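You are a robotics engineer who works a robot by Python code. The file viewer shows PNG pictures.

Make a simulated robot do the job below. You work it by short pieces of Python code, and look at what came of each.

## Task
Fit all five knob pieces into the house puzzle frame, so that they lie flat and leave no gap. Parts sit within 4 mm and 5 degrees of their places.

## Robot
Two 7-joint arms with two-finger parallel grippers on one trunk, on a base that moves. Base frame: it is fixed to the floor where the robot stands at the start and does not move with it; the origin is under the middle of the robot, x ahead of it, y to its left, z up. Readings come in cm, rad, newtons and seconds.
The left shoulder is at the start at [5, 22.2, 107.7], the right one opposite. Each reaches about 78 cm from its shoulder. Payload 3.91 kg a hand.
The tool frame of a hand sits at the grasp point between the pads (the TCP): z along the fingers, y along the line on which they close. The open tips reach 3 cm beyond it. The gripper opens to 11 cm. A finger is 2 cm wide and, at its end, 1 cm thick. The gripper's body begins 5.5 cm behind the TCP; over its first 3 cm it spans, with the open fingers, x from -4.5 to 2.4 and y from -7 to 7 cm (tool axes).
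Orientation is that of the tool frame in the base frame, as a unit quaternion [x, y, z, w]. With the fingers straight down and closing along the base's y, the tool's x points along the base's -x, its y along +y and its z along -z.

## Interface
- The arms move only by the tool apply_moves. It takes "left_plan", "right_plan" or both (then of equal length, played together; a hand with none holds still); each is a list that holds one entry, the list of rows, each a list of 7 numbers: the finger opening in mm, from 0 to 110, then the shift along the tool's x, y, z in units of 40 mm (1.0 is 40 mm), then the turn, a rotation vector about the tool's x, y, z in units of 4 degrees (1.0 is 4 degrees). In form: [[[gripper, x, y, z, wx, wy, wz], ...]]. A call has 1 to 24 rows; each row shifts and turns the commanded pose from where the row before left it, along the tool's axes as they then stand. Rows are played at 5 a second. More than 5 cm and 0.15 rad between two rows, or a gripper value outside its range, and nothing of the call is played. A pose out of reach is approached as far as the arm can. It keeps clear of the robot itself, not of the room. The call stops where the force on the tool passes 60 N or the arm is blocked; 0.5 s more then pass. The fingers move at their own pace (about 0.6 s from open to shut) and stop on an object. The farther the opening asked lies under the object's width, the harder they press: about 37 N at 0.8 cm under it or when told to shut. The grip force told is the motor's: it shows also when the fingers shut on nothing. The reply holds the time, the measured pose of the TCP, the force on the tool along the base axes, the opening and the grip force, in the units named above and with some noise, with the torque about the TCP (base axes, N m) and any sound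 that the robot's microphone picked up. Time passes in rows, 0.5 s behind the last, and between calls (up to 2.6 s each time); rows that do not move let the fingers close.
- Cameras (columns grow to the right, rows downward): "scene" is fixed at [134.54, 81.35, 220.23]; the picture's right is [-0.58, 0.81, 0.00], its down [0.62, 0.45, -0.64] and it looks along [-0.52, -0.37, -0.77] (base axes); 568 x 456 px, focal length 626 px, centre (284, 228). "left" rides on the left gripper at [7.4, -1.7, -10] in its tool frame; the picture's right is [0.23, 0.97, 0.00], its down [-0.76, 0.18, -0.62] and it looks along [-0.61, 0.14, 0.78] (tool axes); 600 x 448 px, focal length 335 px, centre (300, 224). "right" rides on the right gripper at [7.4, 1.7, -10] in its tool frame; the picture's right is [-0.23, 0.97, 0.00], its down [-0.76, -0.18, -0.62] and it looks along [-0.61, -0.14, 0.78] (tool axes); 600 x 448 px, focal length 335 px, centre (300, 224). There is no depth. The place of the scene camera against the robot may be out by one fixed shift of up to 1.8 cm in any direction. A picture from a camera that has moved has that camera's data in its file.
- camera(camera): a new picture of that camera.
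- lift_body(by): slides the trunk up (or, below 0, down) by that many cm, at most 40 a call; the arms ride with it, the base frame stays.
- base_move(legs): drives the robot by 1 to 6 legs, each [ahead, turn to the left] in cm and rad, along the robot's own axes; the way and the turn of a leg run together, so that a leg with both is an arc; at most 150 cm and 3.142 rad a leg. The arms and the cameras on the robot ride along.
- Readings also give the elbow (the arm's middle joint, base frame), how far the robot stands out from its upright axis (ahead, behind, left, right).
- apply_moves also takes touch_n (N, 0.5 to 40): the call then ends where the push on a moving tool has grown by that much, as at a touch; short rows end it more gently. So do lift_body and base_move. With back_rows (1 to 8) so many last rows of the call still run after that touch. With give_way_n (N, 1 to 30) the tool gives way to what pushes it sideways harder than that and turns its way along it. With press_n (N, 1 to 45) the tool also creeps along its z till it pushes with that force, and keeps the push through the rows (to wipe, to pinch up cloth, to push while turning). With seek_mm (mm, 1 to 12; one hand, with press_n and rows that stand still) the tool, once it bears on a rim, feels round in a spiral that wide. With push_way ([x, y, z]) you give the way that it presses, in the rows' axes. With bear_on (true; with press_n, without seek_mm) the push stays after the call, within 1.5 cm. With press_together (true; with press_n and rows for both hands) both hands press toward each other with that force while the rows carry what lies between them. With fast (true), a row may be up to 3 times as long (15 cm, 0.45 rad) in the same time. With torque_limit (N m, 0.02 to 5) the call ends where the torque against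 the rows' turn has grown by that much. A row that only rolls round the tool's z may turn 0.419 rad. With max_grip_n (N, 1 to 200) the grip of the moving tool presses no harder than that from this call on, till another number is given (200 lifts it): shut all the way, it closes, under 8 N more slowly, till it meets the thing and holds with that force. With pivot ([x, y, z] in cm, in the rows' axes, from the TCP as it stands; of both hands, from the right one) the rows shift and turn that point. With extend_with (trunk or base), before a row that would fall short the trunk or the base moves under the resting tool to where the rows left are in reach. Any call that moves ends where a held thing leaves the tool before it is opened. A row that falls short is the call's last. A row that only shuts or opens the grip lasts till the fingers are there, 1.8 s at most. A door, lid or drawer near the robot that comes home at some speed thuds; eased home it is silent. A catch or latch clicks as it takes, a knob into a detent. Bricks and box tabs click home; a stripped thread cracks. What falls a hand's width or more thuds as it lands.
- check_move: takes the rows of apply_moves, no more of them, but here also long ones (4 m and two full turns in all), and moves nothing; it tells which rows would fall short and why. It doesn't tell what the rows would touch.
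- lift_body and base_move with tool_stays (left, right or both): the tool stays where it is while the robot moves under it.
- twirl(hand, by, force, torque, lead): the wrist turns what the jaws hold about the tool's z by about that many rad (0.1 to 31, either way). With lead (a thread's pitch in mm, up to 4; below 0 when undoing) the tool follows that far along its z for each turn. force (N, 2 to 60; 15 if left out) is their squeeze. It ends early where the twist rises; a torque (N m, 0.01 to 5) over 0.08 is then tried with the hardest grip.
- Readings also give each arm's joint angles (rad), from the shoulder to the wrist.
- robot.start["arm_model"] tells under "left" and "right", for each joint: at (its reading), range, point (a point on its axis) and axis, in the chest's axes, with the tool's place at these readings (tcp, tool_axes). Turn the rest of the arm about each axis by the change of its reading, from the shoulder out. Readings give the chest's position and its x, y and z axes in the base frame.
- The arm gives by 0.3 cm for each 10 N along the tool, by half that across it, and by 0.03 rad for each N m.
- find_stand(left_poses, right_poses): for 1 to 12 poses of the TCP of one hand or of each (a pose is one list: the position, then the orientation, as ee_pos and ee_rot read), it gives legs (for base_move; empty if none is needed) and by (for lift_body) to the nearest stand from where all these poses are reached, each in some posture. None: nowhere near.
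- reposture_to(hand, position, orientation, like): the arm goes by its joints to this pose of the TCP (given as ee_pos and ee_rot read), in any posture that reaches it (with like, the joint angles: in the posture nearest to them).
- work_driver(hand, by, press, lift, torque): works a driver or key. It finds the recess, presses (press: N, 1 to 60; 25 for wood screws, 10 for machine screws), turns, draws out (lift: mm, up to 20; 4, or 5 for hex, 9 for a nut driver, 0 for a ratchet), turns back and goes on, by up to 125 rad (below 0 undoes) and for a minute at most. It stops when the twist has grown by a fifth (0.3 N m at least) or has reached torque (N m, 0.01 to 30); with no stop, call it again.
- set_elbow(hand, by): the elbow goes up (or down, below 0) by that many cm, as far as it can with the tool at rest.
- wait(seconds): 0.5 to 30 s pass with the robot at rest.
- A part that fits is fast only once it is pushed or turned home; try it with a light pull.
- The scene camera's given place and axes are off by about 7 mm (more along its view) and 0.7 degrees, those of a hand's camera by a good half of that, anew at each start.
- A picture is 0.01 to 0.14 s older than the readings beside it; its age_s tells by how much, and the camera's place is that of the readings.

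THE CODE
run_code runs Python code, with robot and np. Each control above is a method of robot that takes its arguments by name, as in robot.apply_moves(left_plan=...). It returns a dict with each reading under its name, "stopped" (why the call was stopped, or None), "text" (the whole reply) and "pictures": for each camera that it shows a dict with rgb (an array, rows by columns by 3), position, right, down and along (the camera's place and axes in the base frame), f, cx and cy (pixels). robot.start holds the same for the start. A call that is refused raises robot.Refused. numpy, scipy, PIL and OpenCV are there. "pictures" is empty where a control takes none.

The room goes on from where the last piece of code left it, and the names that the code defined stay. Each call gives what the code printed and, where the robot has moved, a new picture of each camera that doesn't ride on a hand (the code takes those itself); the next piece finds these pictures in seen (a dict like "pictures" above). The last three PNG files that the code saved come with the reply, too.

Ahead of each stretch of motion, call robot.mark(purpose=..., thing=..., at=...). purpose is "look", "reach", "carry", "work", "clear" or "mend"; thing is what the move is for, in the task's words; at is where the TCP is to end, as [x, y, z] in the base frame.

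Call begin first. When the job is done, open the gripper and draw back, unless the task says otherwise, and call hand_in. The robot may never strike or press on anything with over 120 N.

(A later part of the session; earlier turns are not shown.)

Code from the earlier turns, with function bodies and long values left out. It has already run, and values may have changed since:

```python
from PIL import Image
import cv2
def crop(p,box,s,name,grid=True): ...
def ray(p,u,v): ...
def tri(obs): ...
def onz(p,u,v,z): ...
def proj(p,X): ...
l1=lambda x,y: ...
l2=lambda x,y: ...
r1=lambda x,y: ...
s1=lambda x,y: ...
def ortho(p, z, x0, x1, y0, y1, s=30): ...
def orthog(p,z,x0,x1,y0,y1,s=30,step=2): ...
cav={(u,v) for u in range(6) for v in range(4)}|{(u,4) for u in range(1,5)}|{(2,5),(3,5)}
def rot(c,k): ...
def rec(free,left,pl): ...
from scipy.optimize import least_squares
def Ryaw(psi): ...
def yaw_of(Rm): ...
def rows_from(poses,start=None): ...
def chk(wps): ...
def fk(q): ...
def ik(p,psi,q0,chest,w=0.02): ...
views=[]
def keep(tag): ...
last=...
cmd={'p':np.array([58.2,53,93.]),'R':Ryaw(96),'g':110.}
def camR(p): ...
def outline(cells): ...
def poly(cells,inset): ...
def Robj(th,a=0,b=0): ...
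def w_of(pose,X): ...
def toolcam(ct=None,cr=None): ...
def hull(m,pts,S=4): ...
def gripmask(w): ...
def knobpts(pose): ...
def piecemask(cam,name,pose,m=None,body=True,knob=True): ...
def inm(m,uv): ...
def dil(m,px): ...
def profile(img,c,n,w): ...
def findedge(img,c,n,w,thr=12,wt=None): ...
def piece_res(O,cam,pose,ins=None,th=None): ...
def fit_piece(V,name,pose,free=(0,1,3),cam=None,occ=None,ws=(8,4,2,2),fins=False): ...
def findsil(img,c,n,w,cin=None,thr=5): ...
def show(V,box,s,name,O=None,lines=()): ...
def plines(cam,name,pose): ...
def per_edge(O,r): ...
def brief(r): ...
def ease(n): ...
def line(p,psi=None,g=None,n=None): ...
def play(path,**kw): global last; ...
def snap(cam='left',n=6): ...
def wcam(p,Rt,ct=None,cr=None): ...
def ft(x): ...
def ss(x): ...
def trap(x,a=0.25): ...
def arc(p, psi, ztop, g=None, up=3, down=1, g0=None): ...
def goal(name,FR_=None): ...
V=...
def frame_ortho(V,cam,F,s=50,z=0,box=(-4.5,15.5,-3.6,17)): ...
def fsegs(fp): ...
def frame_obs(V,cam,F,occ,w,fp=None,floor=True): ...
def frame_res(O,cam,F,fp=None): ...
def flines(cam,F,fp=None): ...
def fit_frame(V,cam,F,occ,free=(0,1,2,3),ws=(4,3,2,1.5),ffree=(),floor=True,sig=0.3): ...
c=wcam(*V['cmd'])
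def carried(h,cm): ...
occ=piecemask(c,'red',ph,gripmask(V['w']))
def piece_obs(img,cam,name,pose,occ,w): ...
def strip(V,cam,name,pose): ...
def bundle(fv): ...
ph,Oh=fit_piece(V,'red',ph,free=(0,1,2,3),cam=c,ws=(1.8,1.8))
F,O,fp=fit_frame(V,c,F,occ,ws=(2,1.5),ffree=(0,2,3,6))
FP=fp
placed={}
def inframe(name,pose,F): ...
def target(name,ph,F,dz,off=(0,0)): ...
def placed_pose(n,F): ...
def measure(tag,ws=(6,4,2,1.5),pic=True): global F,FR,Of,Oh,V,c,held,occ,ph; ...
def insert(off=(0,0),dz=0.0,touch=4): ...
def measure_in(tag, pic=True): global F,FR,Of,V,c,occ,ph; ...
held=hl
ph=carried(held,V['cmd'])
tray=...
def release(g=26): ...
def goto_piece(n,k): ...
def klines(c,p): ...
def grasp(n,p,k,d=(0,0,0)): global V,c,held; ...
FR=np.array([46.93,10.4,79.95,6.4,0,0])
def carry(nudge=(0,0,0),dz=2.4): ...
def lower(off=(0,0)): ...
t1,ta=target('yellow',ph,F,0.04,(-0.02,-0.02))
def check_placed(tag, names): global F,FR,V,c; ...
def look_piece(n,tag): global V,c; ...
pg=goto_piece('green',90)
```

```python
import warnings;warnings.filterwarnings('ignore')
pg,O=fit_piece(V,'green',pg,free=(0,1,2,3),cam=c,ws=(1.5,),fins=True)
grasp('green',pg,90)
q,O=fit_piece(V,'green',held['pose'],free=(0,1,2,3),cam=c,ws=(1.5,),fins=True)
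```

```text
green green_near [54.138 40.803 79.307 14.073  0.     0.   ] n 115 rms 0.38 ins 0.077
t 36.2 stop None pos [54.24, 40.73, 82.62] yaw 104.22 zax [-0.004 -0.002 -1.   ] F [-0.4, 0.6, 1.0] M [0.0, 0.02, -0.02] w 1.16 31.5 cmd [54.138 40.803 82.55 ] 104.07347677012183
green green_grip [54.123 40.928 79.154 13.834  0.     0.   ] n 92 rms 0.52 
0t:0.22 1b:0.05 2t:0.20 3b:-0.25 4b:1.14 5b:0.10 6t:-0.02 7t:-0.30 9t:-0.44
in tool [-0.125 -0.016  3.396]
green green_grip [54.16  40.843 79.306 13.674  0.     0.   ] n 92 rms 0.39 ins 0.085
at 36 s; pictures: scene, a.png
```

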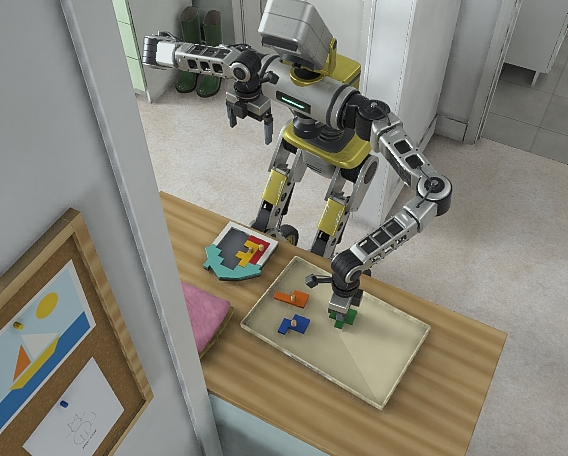

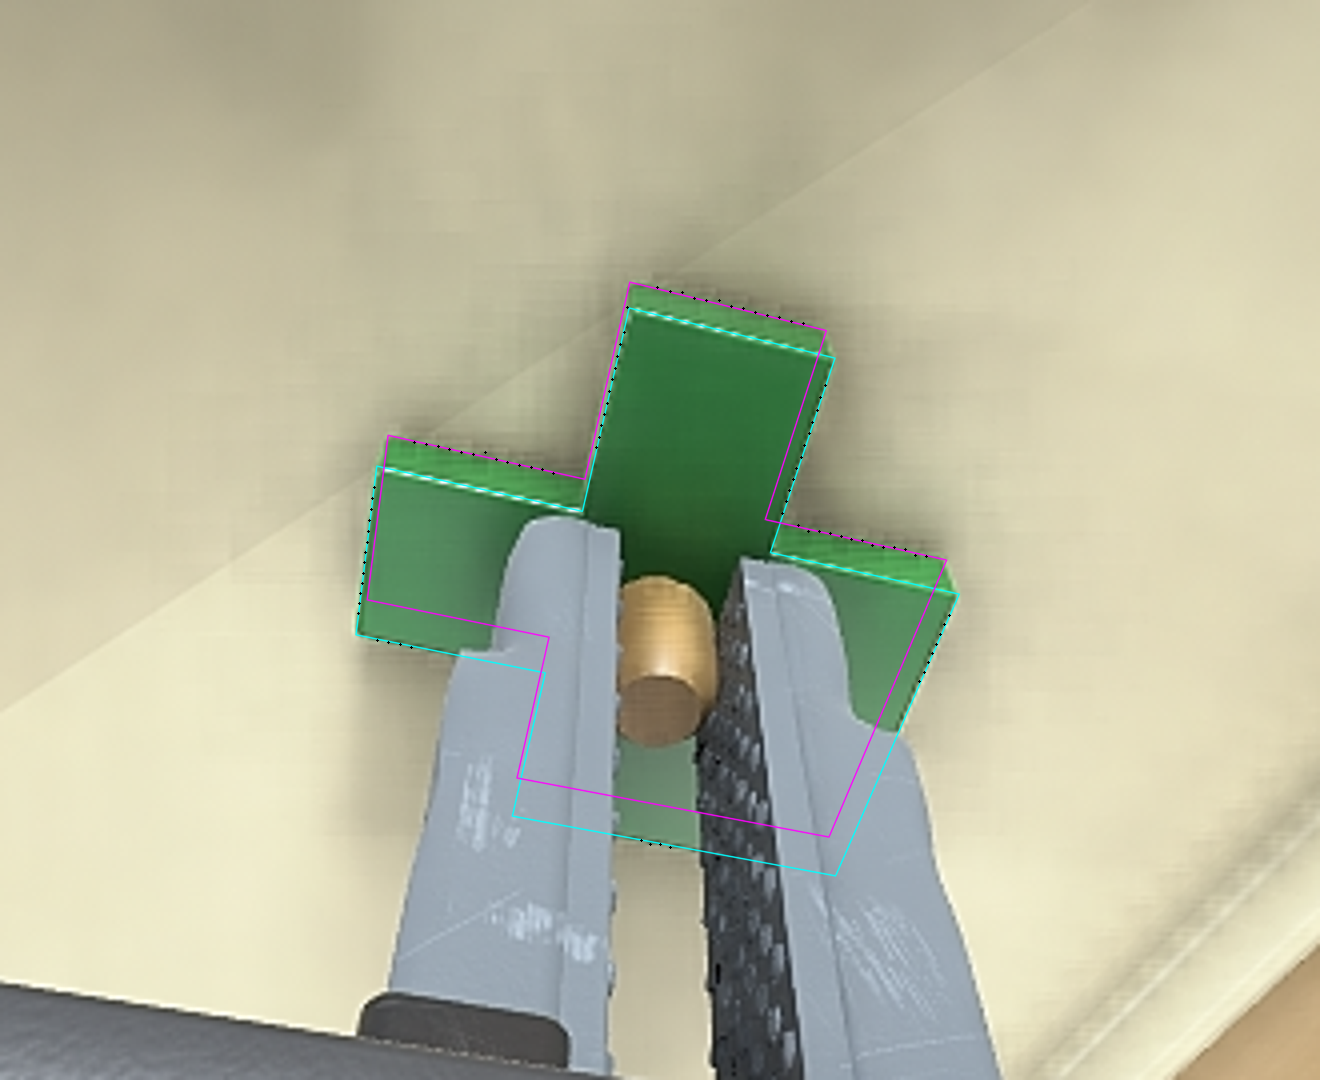

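```python
_po=piece_obs
def piece_obs(img,cam,name,pose,occ,w):
    O=_po(img,cam,name,pose,occ,w)
    if len(O)==0 or w>2:return O
    ww=np.abs(piece_res(O,cam,pose)-piece_res(O,cam,pose,th=0))
    return O[(O[:,4]==0)|(ww>2.0)]
q,O=fit_piece(V,'green',held['pose'],free=(0,1,2,3),cam=c,ws=(1.5,1.5));per_edge(O,piece_res(O,c,q))
q[2]=82.55-3.3;q,O=fit_piece(V,'green',q,cam=c,ws=(1.8,1.5));per_edge(O,piece_res(O,c,q));held['pose']=q
FR=np.array([46.95,10.43,79.92,6.5,0,0])
carry();measure('green_over');print('in tool',cmd['R'].inv().apply(ph[:3]-cmd['p']))
fit_piece(V,'green',ph,free=(0,1,2,3),cam=c,ws=(1.5,),fins=True);fit_frame(V,c,F,occ,ws=(1.5,),free=range(6));
```

```text
green green_grip [54.129 40.925 79.164 13.938  0.     0.   ] n 80 rms 0.28 
0t:0.15 1b:0.18 2t:-0.01 3b:-0.23 5b:0.05 6t:0.14 7t:-0.19 9t:-0.42
green green_grip [54.151 40.893 79.25  13.971  0.     0.   ] n 80 rms 0.38 
0t:0.58 1b:0.06 2t:0.12 3b:0.03 5b:-0.04 6t:0.63 7t:0.17 9t:0.07
22 [56.354  4.893 85.62 ] 6.602615368478212 clear 1.470419089847951 every row is in reach
t 40.9 stop None pos [56.37, 4.82, 85.69] yaw 6.54 zax [-0.004 -0.002 -1.   ] F [0.0, 0.3, 0.1] M [-0.01, -0.02, 0.01] w 1.16 30.9 cmd [56.354  4.893 85.62 ] 6.602615368478212
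green green_over [ 56.511   4.928  82.131 -83.49    0.      0.   ] n 64 rms 0.32 
0t:0.16 1b:0.07 2t:-0.01 3b:-0.58 5b:-0.08 6t:0.05 7t:-0.09 9t:-0.46
frame green_over [46.917 10.416 79.841  6.508  0.     0.   ] n 189 rms 0.26 
1t:-0.06 2t:-0.35 13b:-0.69 14b:-0.29 24t:-0.68 25t:-0.24 26t:-0.31 27t:-0.03 28t:0.06 30t:-0.07 31t:0.11 32t:-0.04 33t:-0.03
OFFSET u,v,z,deg [-0.061  0.11   2.29   0.002]
in tool [-0.16   0.017  3.489]
green green_over [ 56.512   4.929  82.128 -83.492   0.      0.   ] n 64 rms 0.32 ins 0.049
frame green_over [46.9   10.421 79.801  6.477  0.017 -0.383] n 190 rms 0.15
at 41 s; pictures: scene, a.png
```

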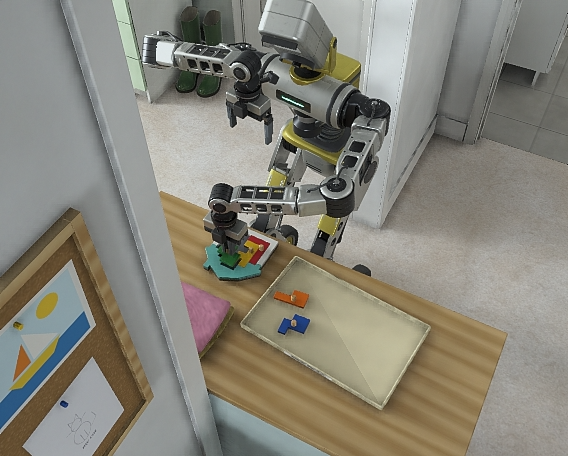

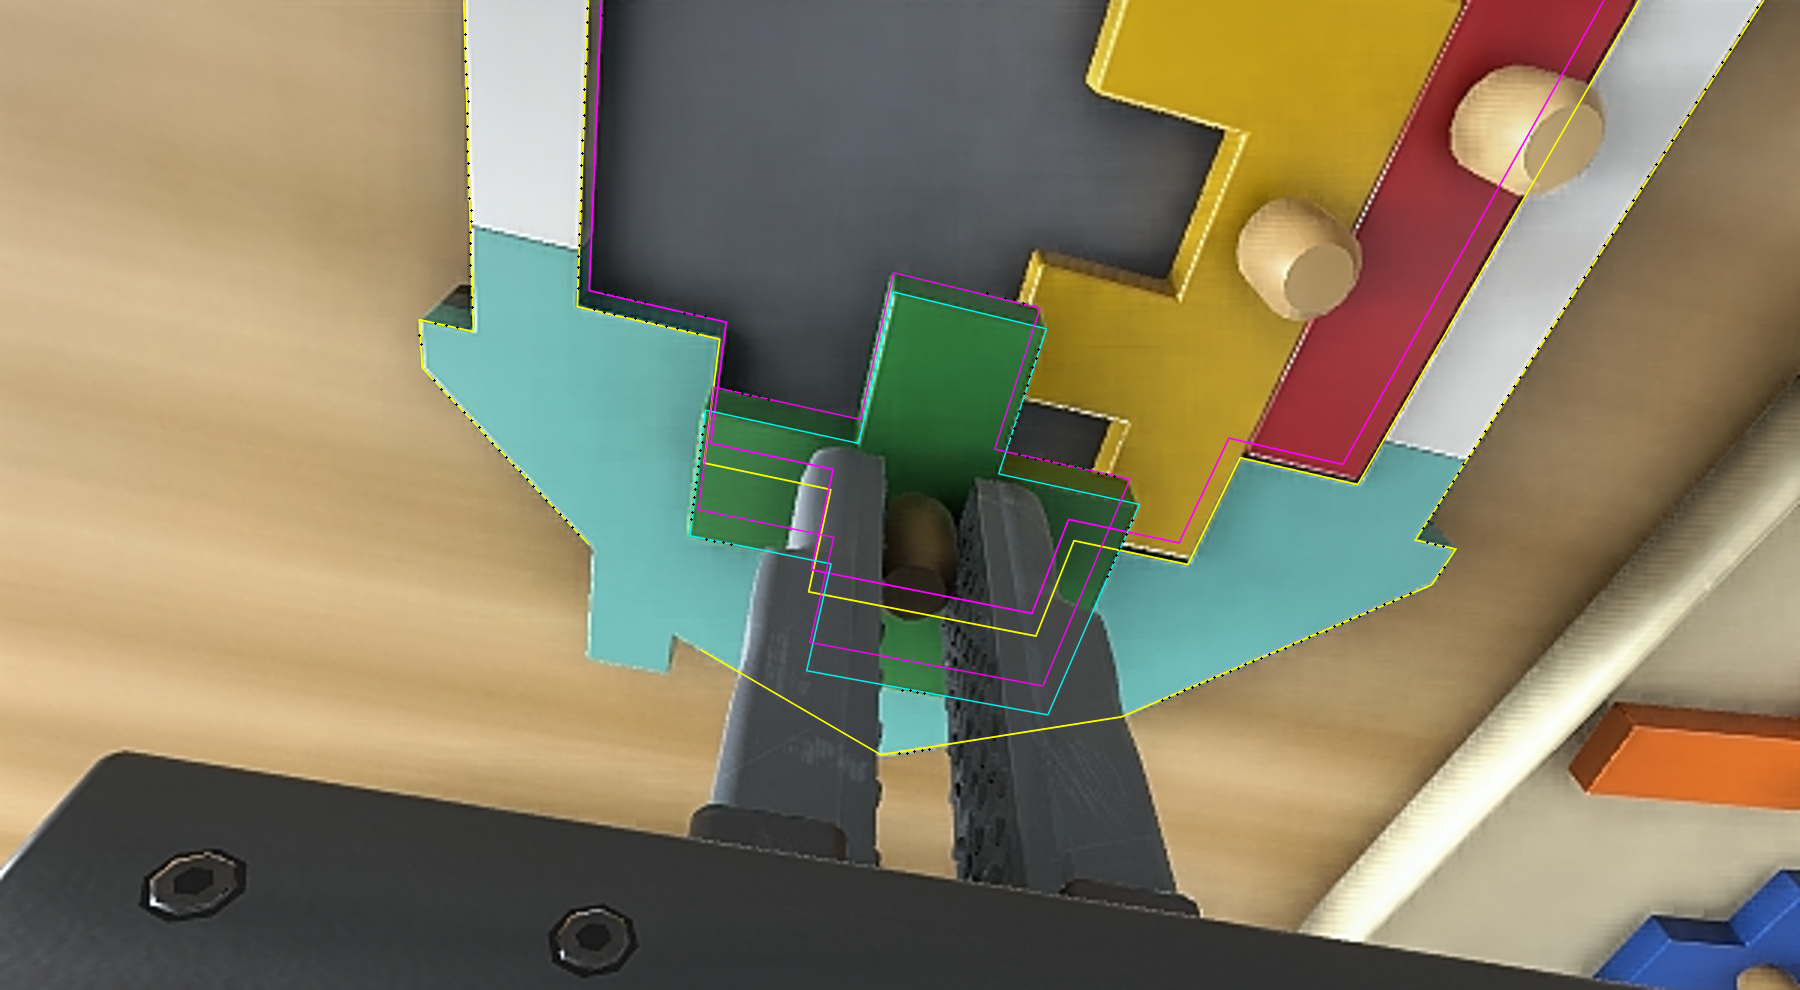

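```python
def fit_frame(V,cam,F,occ,free=range(6),ws=(4,3,2,1.5),ffree=(),floor=True,sig=0.3):
    F=np.array(F,float);fp=FP.copy();free=list(free);ffree=list(ffree)
    for w in ws:
        O=frame_obs(V,cam,F,occ,w,fp,floor and w<=2)
        def f(x):
            q=F.copy();q[free]=x[:len(free)];g=fp.copy();g[ffree]=x[len(free):];return np.r_[frame_res(O,cam,q,g),(g-FP)[ffree]/sig,np.tile(q[4:6],9)*(0.4 if w<=2 else 3)]
        s=least_squares(f,np.r_[F[free],fp[ffree]],loss='soft_l1',f_scale=0.3);F[free]=s.x[:len(free)];fp[ffree]=s.x[len(free):]
    print('frame',V.get('tag'),F,'n',len(O),'rms %.2f'%np.sqrt(np.mean(s.fun**2)),fp if ffree else '');return F,O,fp
def measure(tag,ws=(6,4,2,1.5),pic=True,zt=None):
    global V,c,ph,F,FR,held,occ,Oh,Of
    V=keep(tag);c=wcam(*V['cmd']);n=held['name']
    oc0=gripmask(V['w'])
    for k in placed:piecemask(c,k,placed_pose(k,FR),oc0,body=False)
    q=carried(held,V['cmd'])
    qf,_=fit_piece(V,n,q,free=(0,1,2,3),cam=c,occ=oc0,ws=(2,1.8,1.5));print('free in tool',cmd['R'].inv().apply(qf[:3]-cmd['p']))
    ph,Oh=fit_piece(V,n,q,cam=c,occ=oc0,ws=(2,1.8,1.5));per_edge(Oh,piece_res(Oh,c,ph));print('change in hand',ph-q)
    occ=piecemask(c,n,ph,oc0.copy())
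    for k in placed:piecemask(c,k,placed_pose(k,FR),occ)
    F,Of,_=fit_frame(V,c,FR,occ,ws=ws);per_edge(Of,frame_res(Of,c,F))
    FR=F.copy();held=dict(name=n,pose=ph.copy(),cmd=V['cmd']);V['F']=F.copy();V['Of']=Of;V['ph']=ph.copy();V['Oh']=Oh
    print('OFFSET u,v,z,deg',inframe(n,ph,F))
    if pic:show(V,(0,0,600,330),3,'a.png',np.r_[Oh,Of],flines(c,F)[:12]+plines(c,n,ph))
def setz(zt):
    q=held['pose'];cc=wcam(*held['cmd']);d=q[:3]-cc['position'];q[:3]+=d*((held['cmd'][0][2]-zt)-q[2])/d[2]
setz(3.42);views.pop();measure('green_over',pic=False)
lower((0.0,-0.02))
```

```text
green green_over [ 56.51    4.928  82.131 -83.488   0.      0.   ] n 64 rms 0.32 
free in tool [-0.16   0.017  3.489]
green green_over [ 56.479   4.918  82.2   -83.491   0.      0.   ] n 64 rms 0.36 
0t:0.57 1b:0.21 2t:0.20 3b:-0.30 5b:-0.01 6t:0.36 7t:0.12 9t:-0.12
change in hand [ 0.006  0.004  0.    -0.001  0.     0.   ]
frame green_over [46.9   10.419 79.804  6.482  0.025 -0.366] n 188 rms 0.15 
1t:0.01 2t:-0.04 13b:-0.53 14b:-0.08 24t:-0.22 25t:0.03 26t:-0.05 27t:0.08 28t:-0.00 30t:-0.08 31t:0.35 32t:0.09 33t:0.05
OFFSET u,v,z,deg [-0.052  0.112  2.337  0.027]
t 41.7 stop None pos [56.3, 4.73, 84.47] yaw 6.54 zax [-0.004 -0.    -1.   ] F [0.1, -0.4, -0.7] M [-0.01, 0.0, -0.01] w 1.16 31.0 cmd [56.236  4.827 84.382] 6.575852444790883
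green green_low [ 56.387   4.869  80.908 -83.69    0.      0.   ] n 68 rms 0.23 
free in tool [-0.155  0.025  3.474]
green green_low [ 56.36    4.864  80.962 -83.625   0.      0.   ] n 69 rms 0.32 
0t:0.76 1b:0.08 2t:-0.02 3b:-0.33 5b:0.06 6t:0.19 7t:0.09 9t:-0.02
change in hand [-0.001  0.012  0.    -0.107  0.     0.   ]
frame green_low [46.914 10.456 79.802  6.475 -0.029 -0.414] n 207 rms 0.18 
1t:0.22 2t:0.01 13b:-0.29 14b:-0.10 24t:-0.29 25t:0.01 26t:0.02 27t:0.05 28t:0.00 30t:-0.07 31t:0.25 32t:0.20 33t:0.03
OFFSET u,v,z,deg [ 0.024 -0.037  1.089 -0.1  ]
at 42 s; pictures: scene, a.png
```

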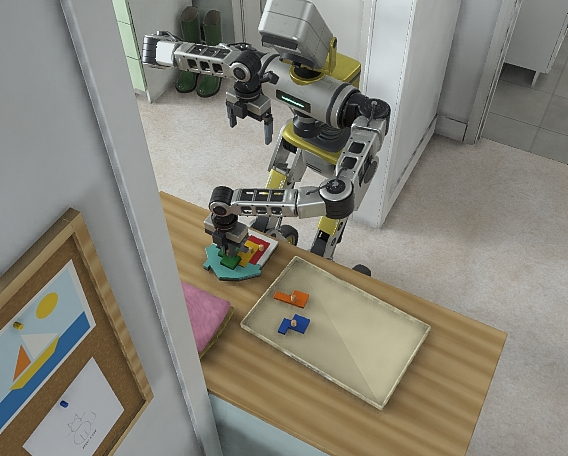

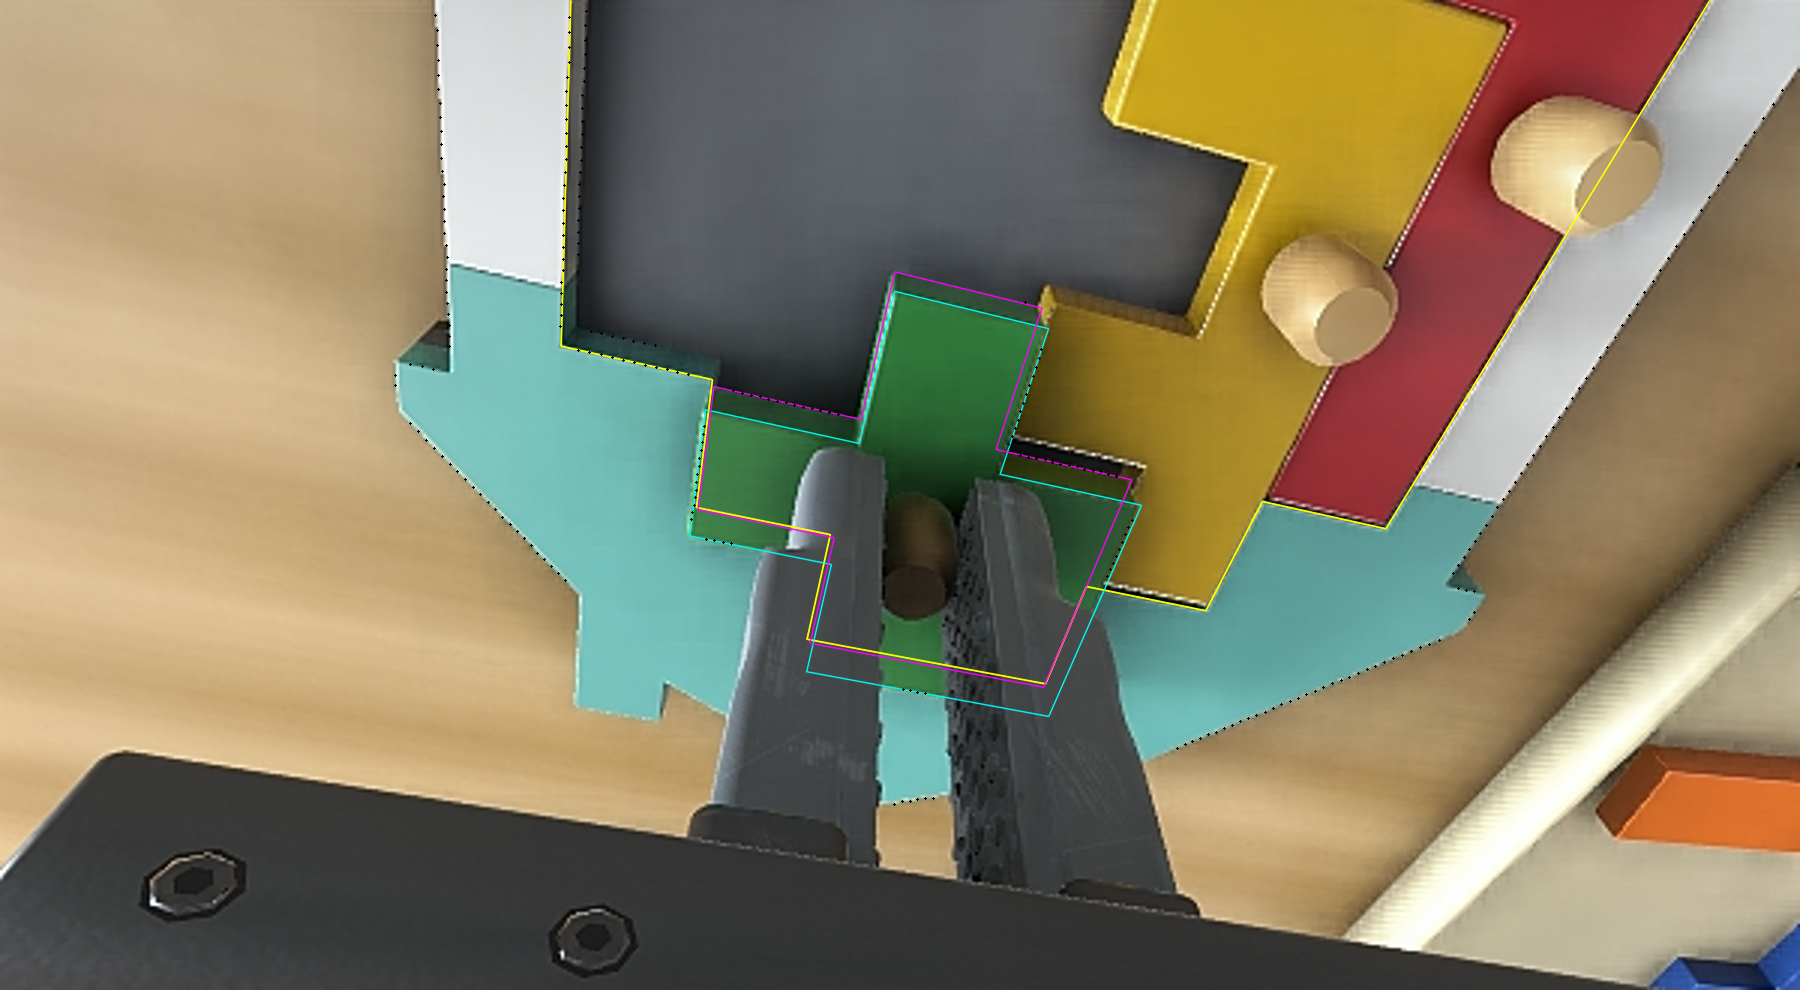

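```python
insert((0.0,-0.04),dz=0.02)
if not last['stopped']: measure_in('green_in')
```

```text
t 43.2 stop None pos [56.42, 4.83, 83.33] yaw 6.54 zax [-0.004 -0.    -1.   ] F [-0.4, -0.5, 0.0] M [0.02, 0.01, 0.03] w 1.16 31.3 cmd [56.238  4.849 83.313] 6.675590713499901
frame green_in [46.879 10.421 79.773  6.549 -0.012 -0.368] n 202 rms 0.17 
OFFSET u,v,z,deg [-0.02  -0.009  0.057 -0.074]
at 43 s; pictures: scene, a.png
```

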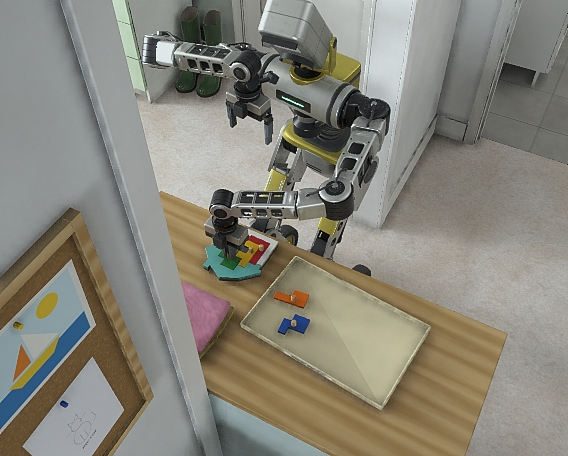

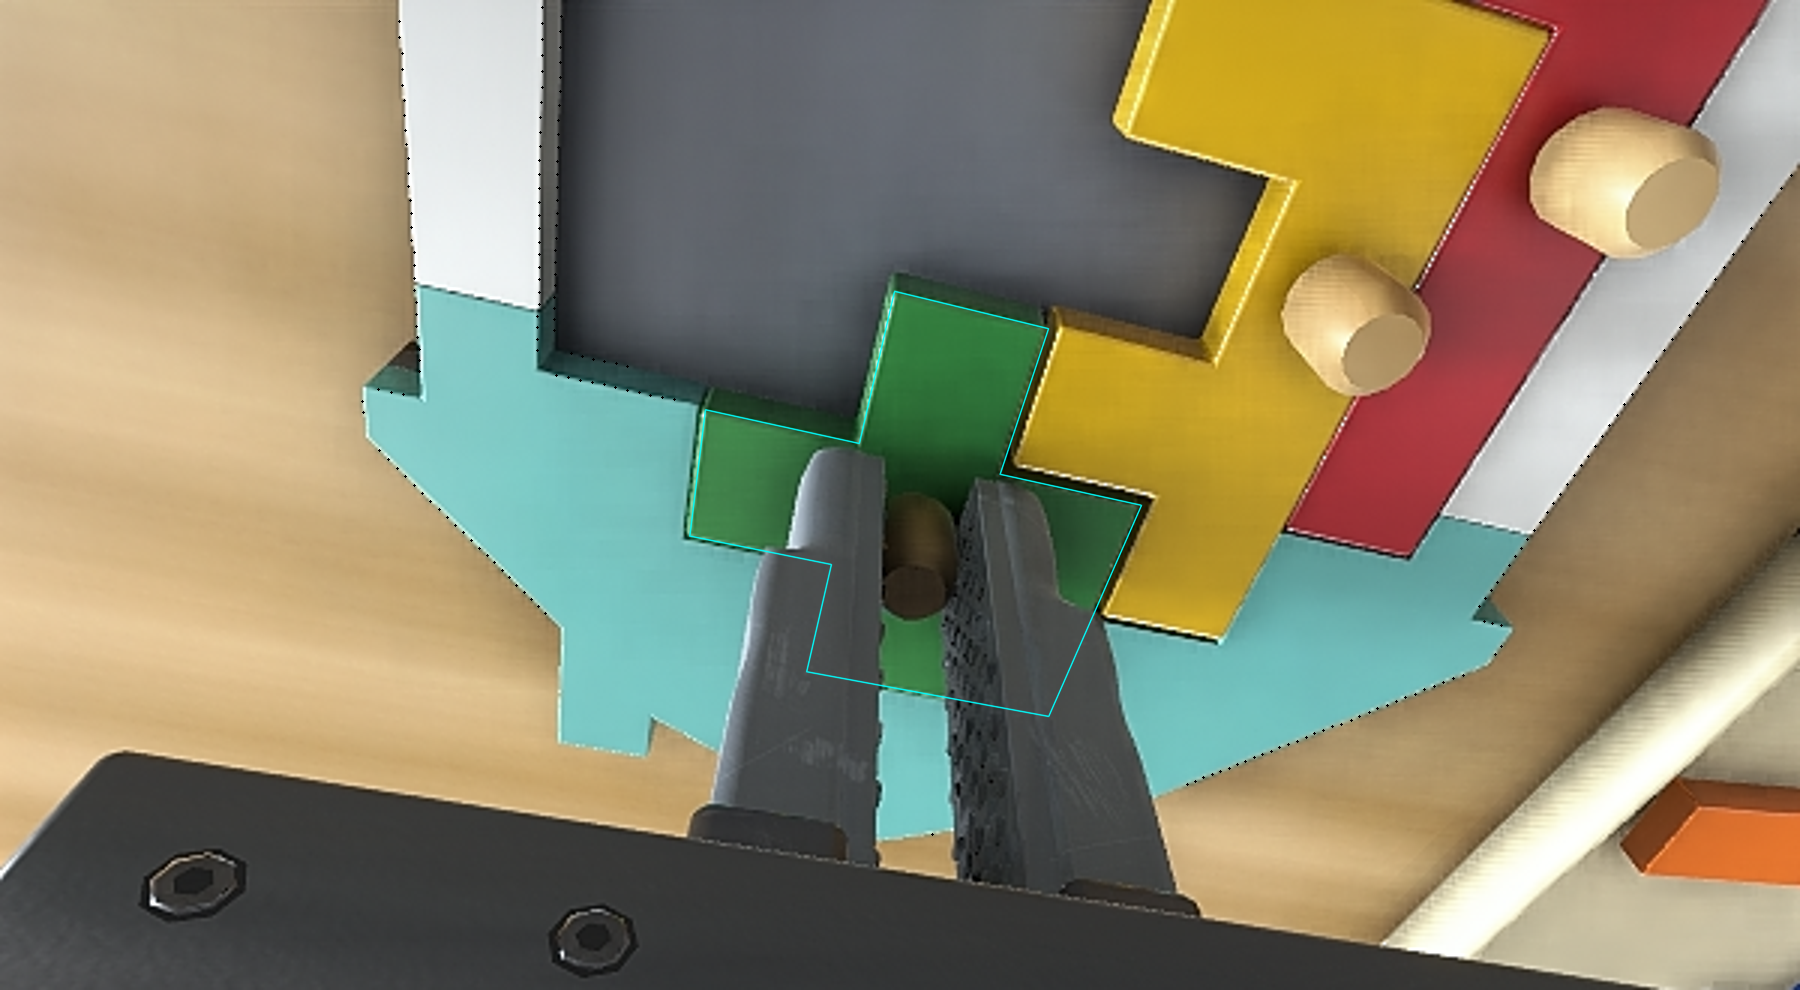

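```python
placed['green']=inframe('green',ph,F)
release();check_placed('green_rel',['green','yellow'])
for k in ('blue','orange'):tray[k][:3]+=[-0.15,-0.15,-0.1]
pb=goto_piece('blue',0)
```

```text
t 43.8 stop None pos [56.21, 4.78, 83.18] yaw 6.54 zax [-0.004 -0.    -1.   ] F [-0.4, -0.8, 0.2] M [0.03, 0.0, -0.01] w 2.65 0.0 cmd [56.238  4.849 83.313] 6.675590713499901
frame green_rel [46.876 10.42  79.882  6.54  -0.075 -0.432] n 204 rms 0.19 
Traceback (most recent call last):
  File "code39", line 16, in check_placed
    q,O=fit_piece(V,n,q,cam=c,occ=oc|hole,ws=(3,1.8,1.5));placed[n]=inframe(n,q,F);print(n,'placed',placed[n]);Os.append(O)
        ~~~~~~~~~^^^^^^^^^^^^^^^^^^^^^^^^^^^^^^^^^^^^^^^^
  File "code14", line 81, in fit_piece
    s=least_squares(f,np.r_[pose[free],[INS] if fins else []],loss='soft_l1',f_scale=0.3);pose[free]=s.x[:len(free)]
  File "code14", line 80, in f
    q=pose.copy();q[free]=x[:len(free)];return piece_res(O,cam,q,x[-1] if fins else None)
                                               ~~~~~~~~~^^^^^^^^^^^^^^^^^^^^^^^^^^^^^^^^^
  File "code14", line 73, in piece_res
    X=np.c_[O[:,0:2]-(INS if ins is None else ins)*O[:,2:4],-(TH if th is None else th)*O[:,4]]
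            ~^^^^^^^
IndexError: too many indices for array: array is 1-dimensional, but 2 were indexed
at 44 s; pictures: scene
```

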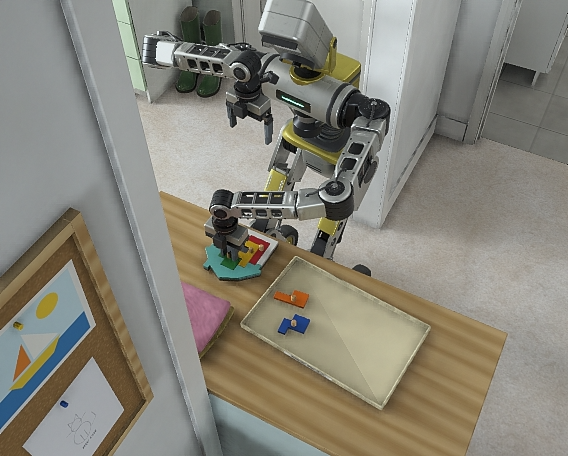

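```python
print(placed)
show(V,(100,0,600,260),3,'a.png',None,[plines(c,n,placed_pose(n,F))[0] for n in placed])
Image.fromarray(frame_ortho(V,c,F,70,box=(-3,14,0,14))).save('b.png')
```

```text
{'red': array([ 0.01 , -0.039,  0.043, -0.109]), 'yellow': array([-0.043, -0.088,  0.03 , -0.108]), 'green': array([-0.02 , -0.009,  0.057, -0.074])}
at 44 s; pictures: a.png, b.png
```

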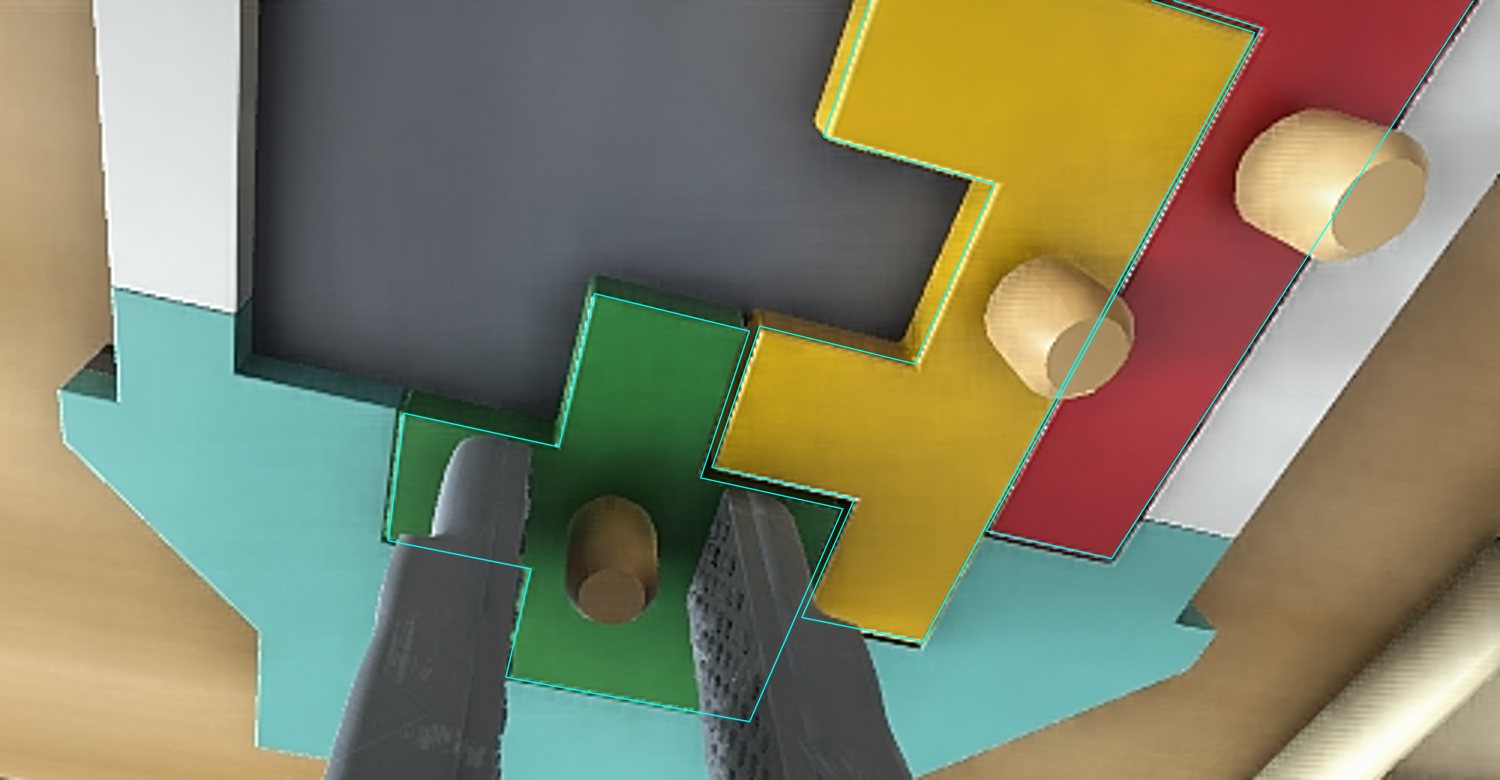

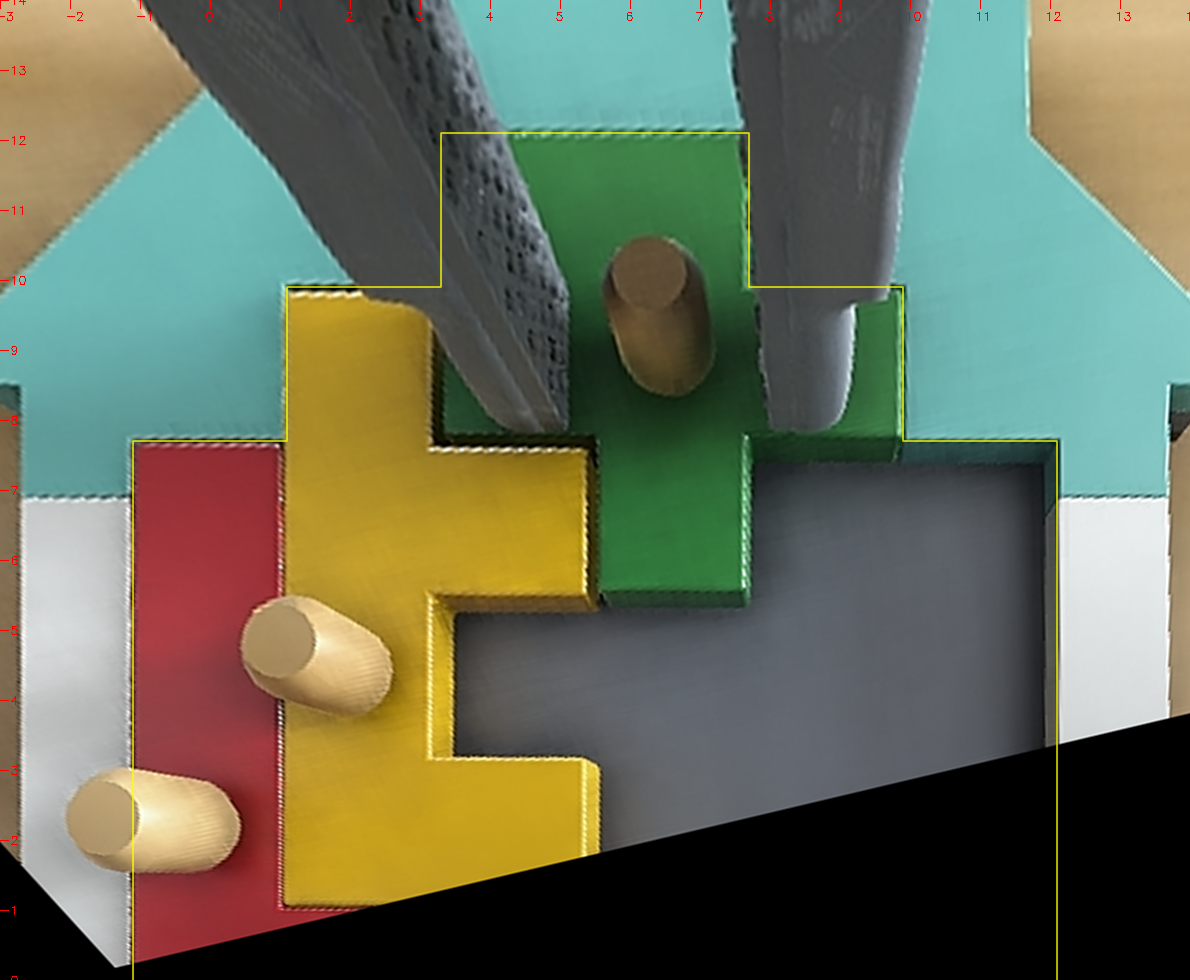

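```python
placed['red'][0]=-0.04;placed['yellow'][:2]=[-0.06,-0.08]
for k in ('blue','orange'):tray[k][:3]+=[-0.15,-0.15,-0.08]
pb=goto_piece('blue',0)
```

```text
13 every row is in reach
t 46.7 stop None pos [63.61, 32.06, 85.38] yaw 12.05 zax [ 0.    -0.002 -1.   ] F [0.3, -0.4, 0.1] M [-0.01, -0.01, 0.01] w 3.54 0.1 cmd [63.6  32.05 85.3 ] 11.8
blue blue_near [63.536 32.032 79.17  11.715  0.     0.   ] n 105 rms 0.44 
blue blue_near [63.561 32.07  79.061 11.773  0.     0.   ] n 105 rms 0.35 
blue blue_near [63.717 32.071 79.17  11.866  0.     0.   ] n 98 rms 0.71 
blue blue_near [63.79  32.124 78.992 11.142  0.     0.   ] n 79 rms 0.45 
blue blue_near [63.536 32.032 79.17  11.716  0.     0.   ] n 105 rms 0.44 
blue blue_near [63.561 32.07  79.061 11.773  0.     0.   ] n 105 rms 0.35 
blue blue_near [63.536 32.032 79.17  11.715  0.     0.   ] n 105 rms 0.44 
blue blue_near [63.561 32.07  79.061 11.773  0.     0.   ] n 105 rms 0.35 
blue blue_near [63.536 32.032 79.17  11.717  0.     0.   ] n 105 rms 0.44 
blue blue_near [63.561 32.07  79.061 11.773  0.     0.   ] n 105 rms 0.35 
BEST 86 105 [63.561 32.07  79.061 11.773  0.     0.   ]
0b:-0.02 2b:0.18 3t:0.31 4t:-0.30 5t:0.50 6t:0.30 7t:-0.02
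at 47 s; pictures: scene, a.png
```

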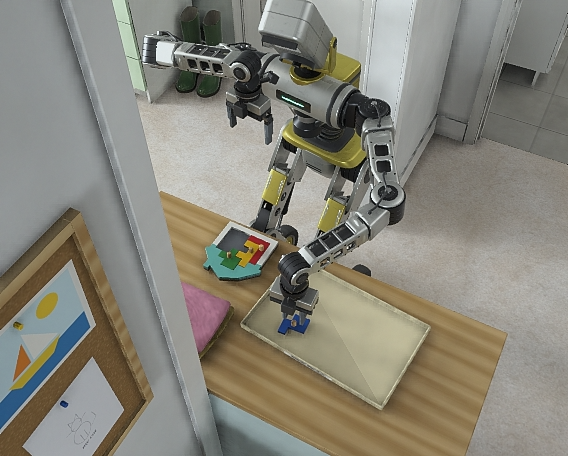

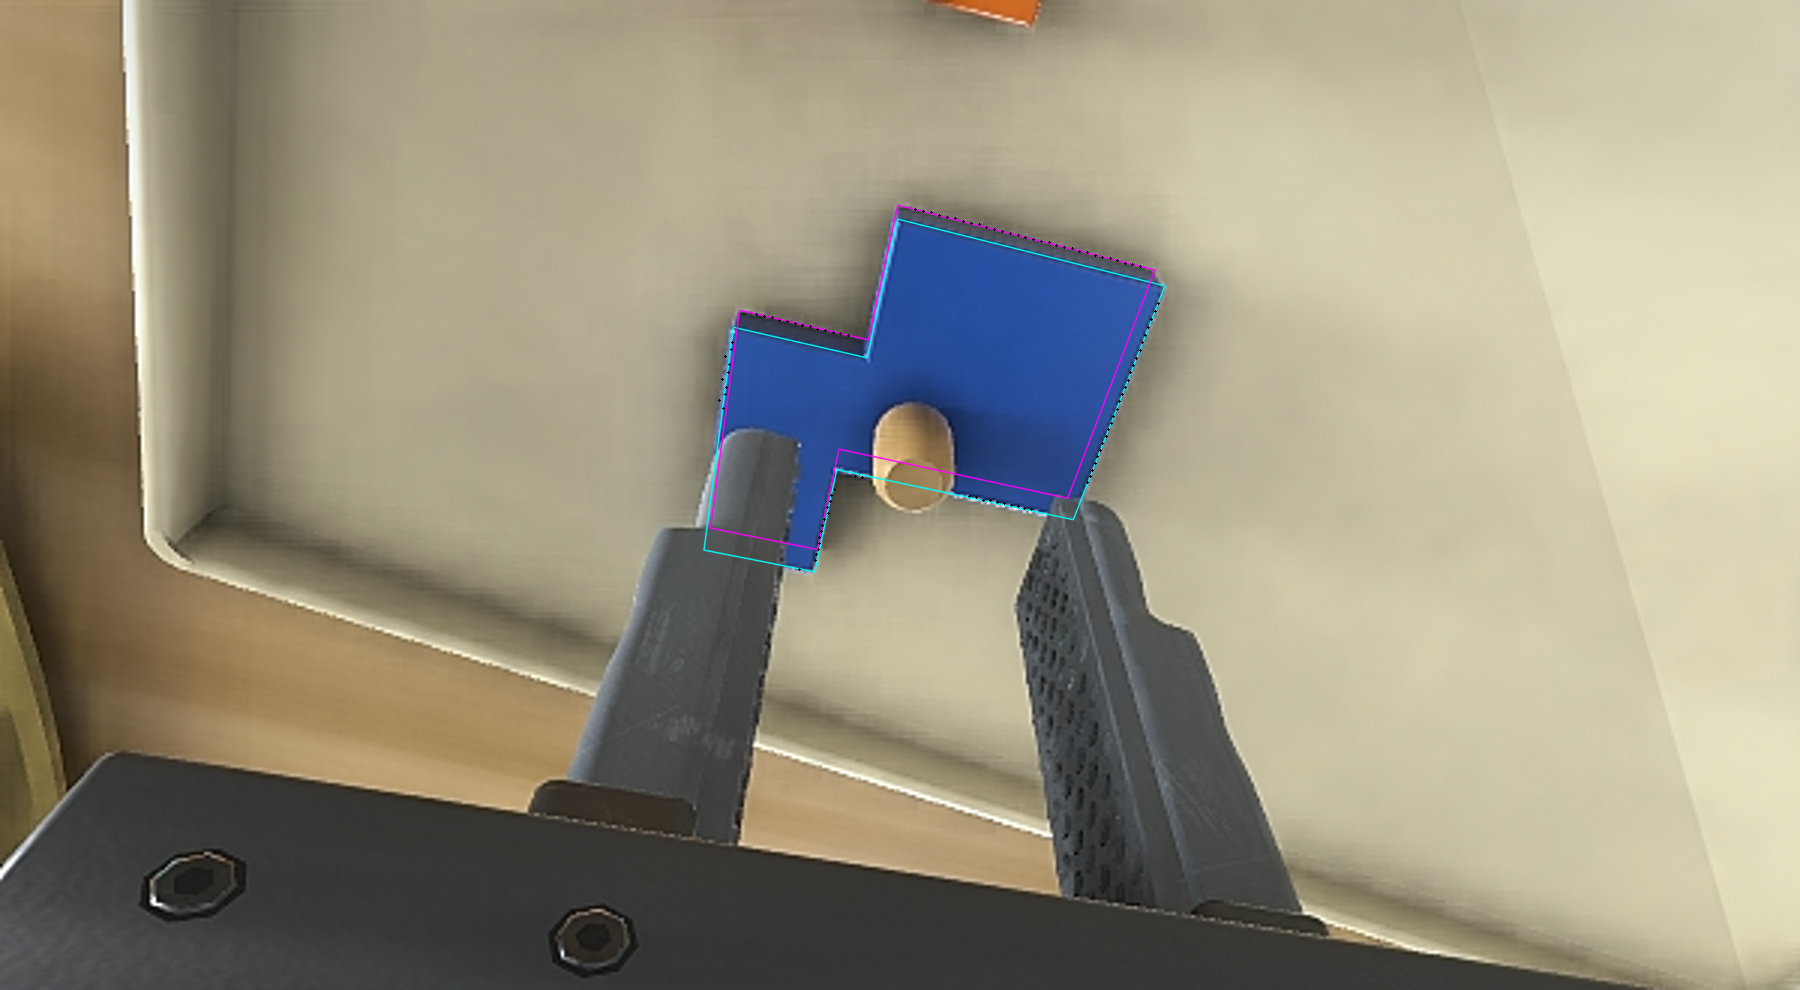

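```python
pb,O=fit_piece(V,'blue',pb,free=(0,1,2,3),cam=c,ws=(1.5,),fins=True)
grasp('blue',pb,0,(0,0,-0.05))
q,O=fit_piece(V,'blue',held['pose'],free=(0,1,2,3),cam=c,ws=(1.5,),fins=True)
```

```text
blue blue_near [63.523 32.056 79.141 11.723  0.     0.   ] n 105 rms 0.34 ins 0.070
t 48.3 stop None pos [63.58, 31.84, 82.52] yaw 12.05 zax [-0.002 -0.002 -1.   ] F [0.1, -0.6, -0.5] M [0.0, -0.01, -0.01] w 1.14 30.9 cmd [63.523 32.056 82.5  ] 11.723338388965932
blue blue_grip [63.56  32.065 79.186 11.929  0.     0.   ] n 102 rms 0.32 
0b:-0.07 2b:0.14 3t:0.10 4t:-0.47 7t:0.05
in tool [-0.038  0.001  3.314]
blue blue_grip [63.479 32.028 79.323 11.718  0.     0.   ] n 102 rms 0.32 ins 0.090
at 48 s; pictures: scene, a.png
```

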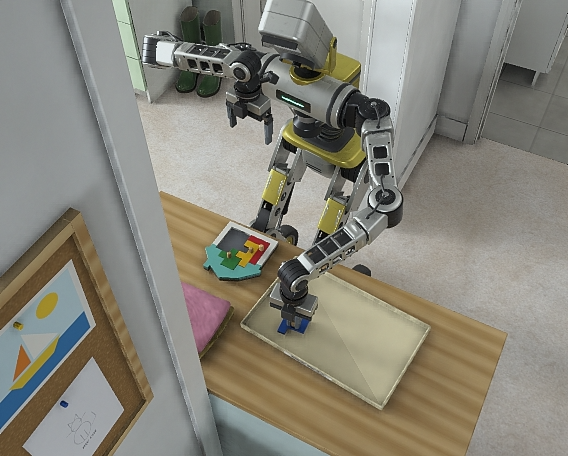

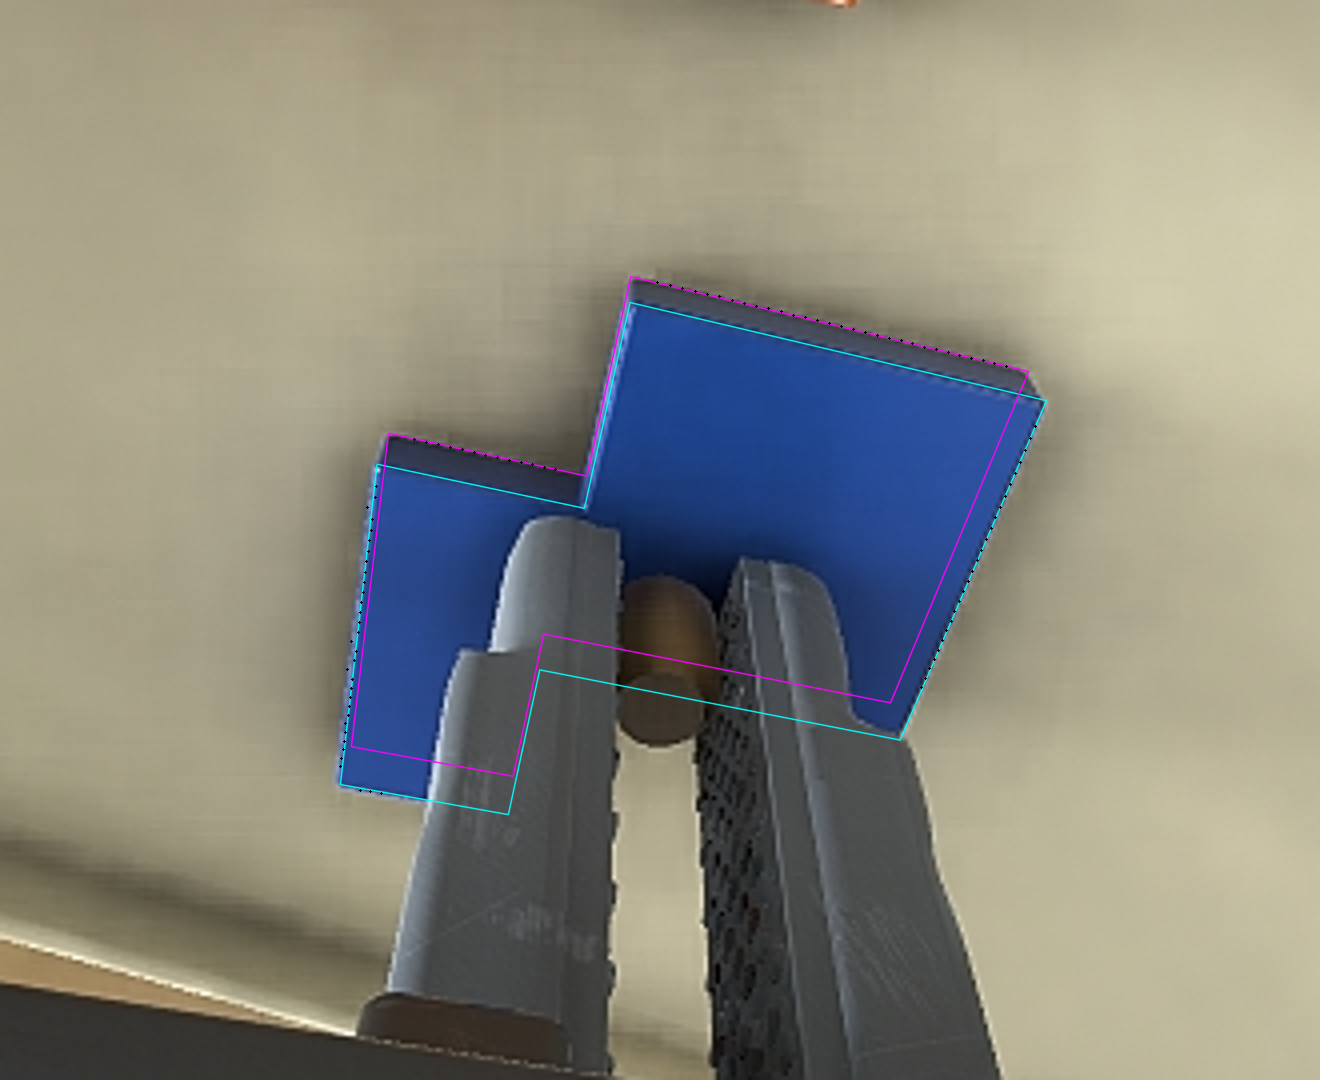

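```python
FR=np.array([46.94,10.43,79.84,6.5,0,0])
carry();measure('blue_over')
```

```text
20 [49.878  4.084 85.554] 96.29471168634738 clear 0.5600002817470785 every row is in reach
t 52.6 stop None pos [49.93, 4.07, 85.6] yaw 96.24 zax [-0.004 -0.004 -1.   ] F [-0.4, 0.0, 0.0] M [0.0, 0.02, -0.03] w 1.14 31.5 cmd [49.878  4.084 85.554] 96.29471168634738
blue blue_over [49.891  4.106 82.279 96.398  0.     0.   ] n 101 rms 0.22 
free in tool [-0.021 -0.015  3.275]
blue blue_over [49.884  4.118 82.24  96.311  0.     0.   ] n 101 rms 0.26 
0b:-0.10 2b:0.23 3t:-0.10 4t:-0.92 7t:-0.15
change in hand [ 0.011 -0.003  0.    -0.189  0.     0.   ]
frame blue_over [46.954 10.393 79.873  6.539  0.368 -0.283] n 251 rms 0.12 
0t:0.05 1t:-0.06 2t:0.02 12b:0.10 24t:0.01 25t:0.02 28t:-0.02 29t:0.06 30t:-0.39 34t:0.01
OFFSET u,v,z,deg [-0.046  0.009  2.393 -0.228]
at 53 s; pictures: scene, a.png
```

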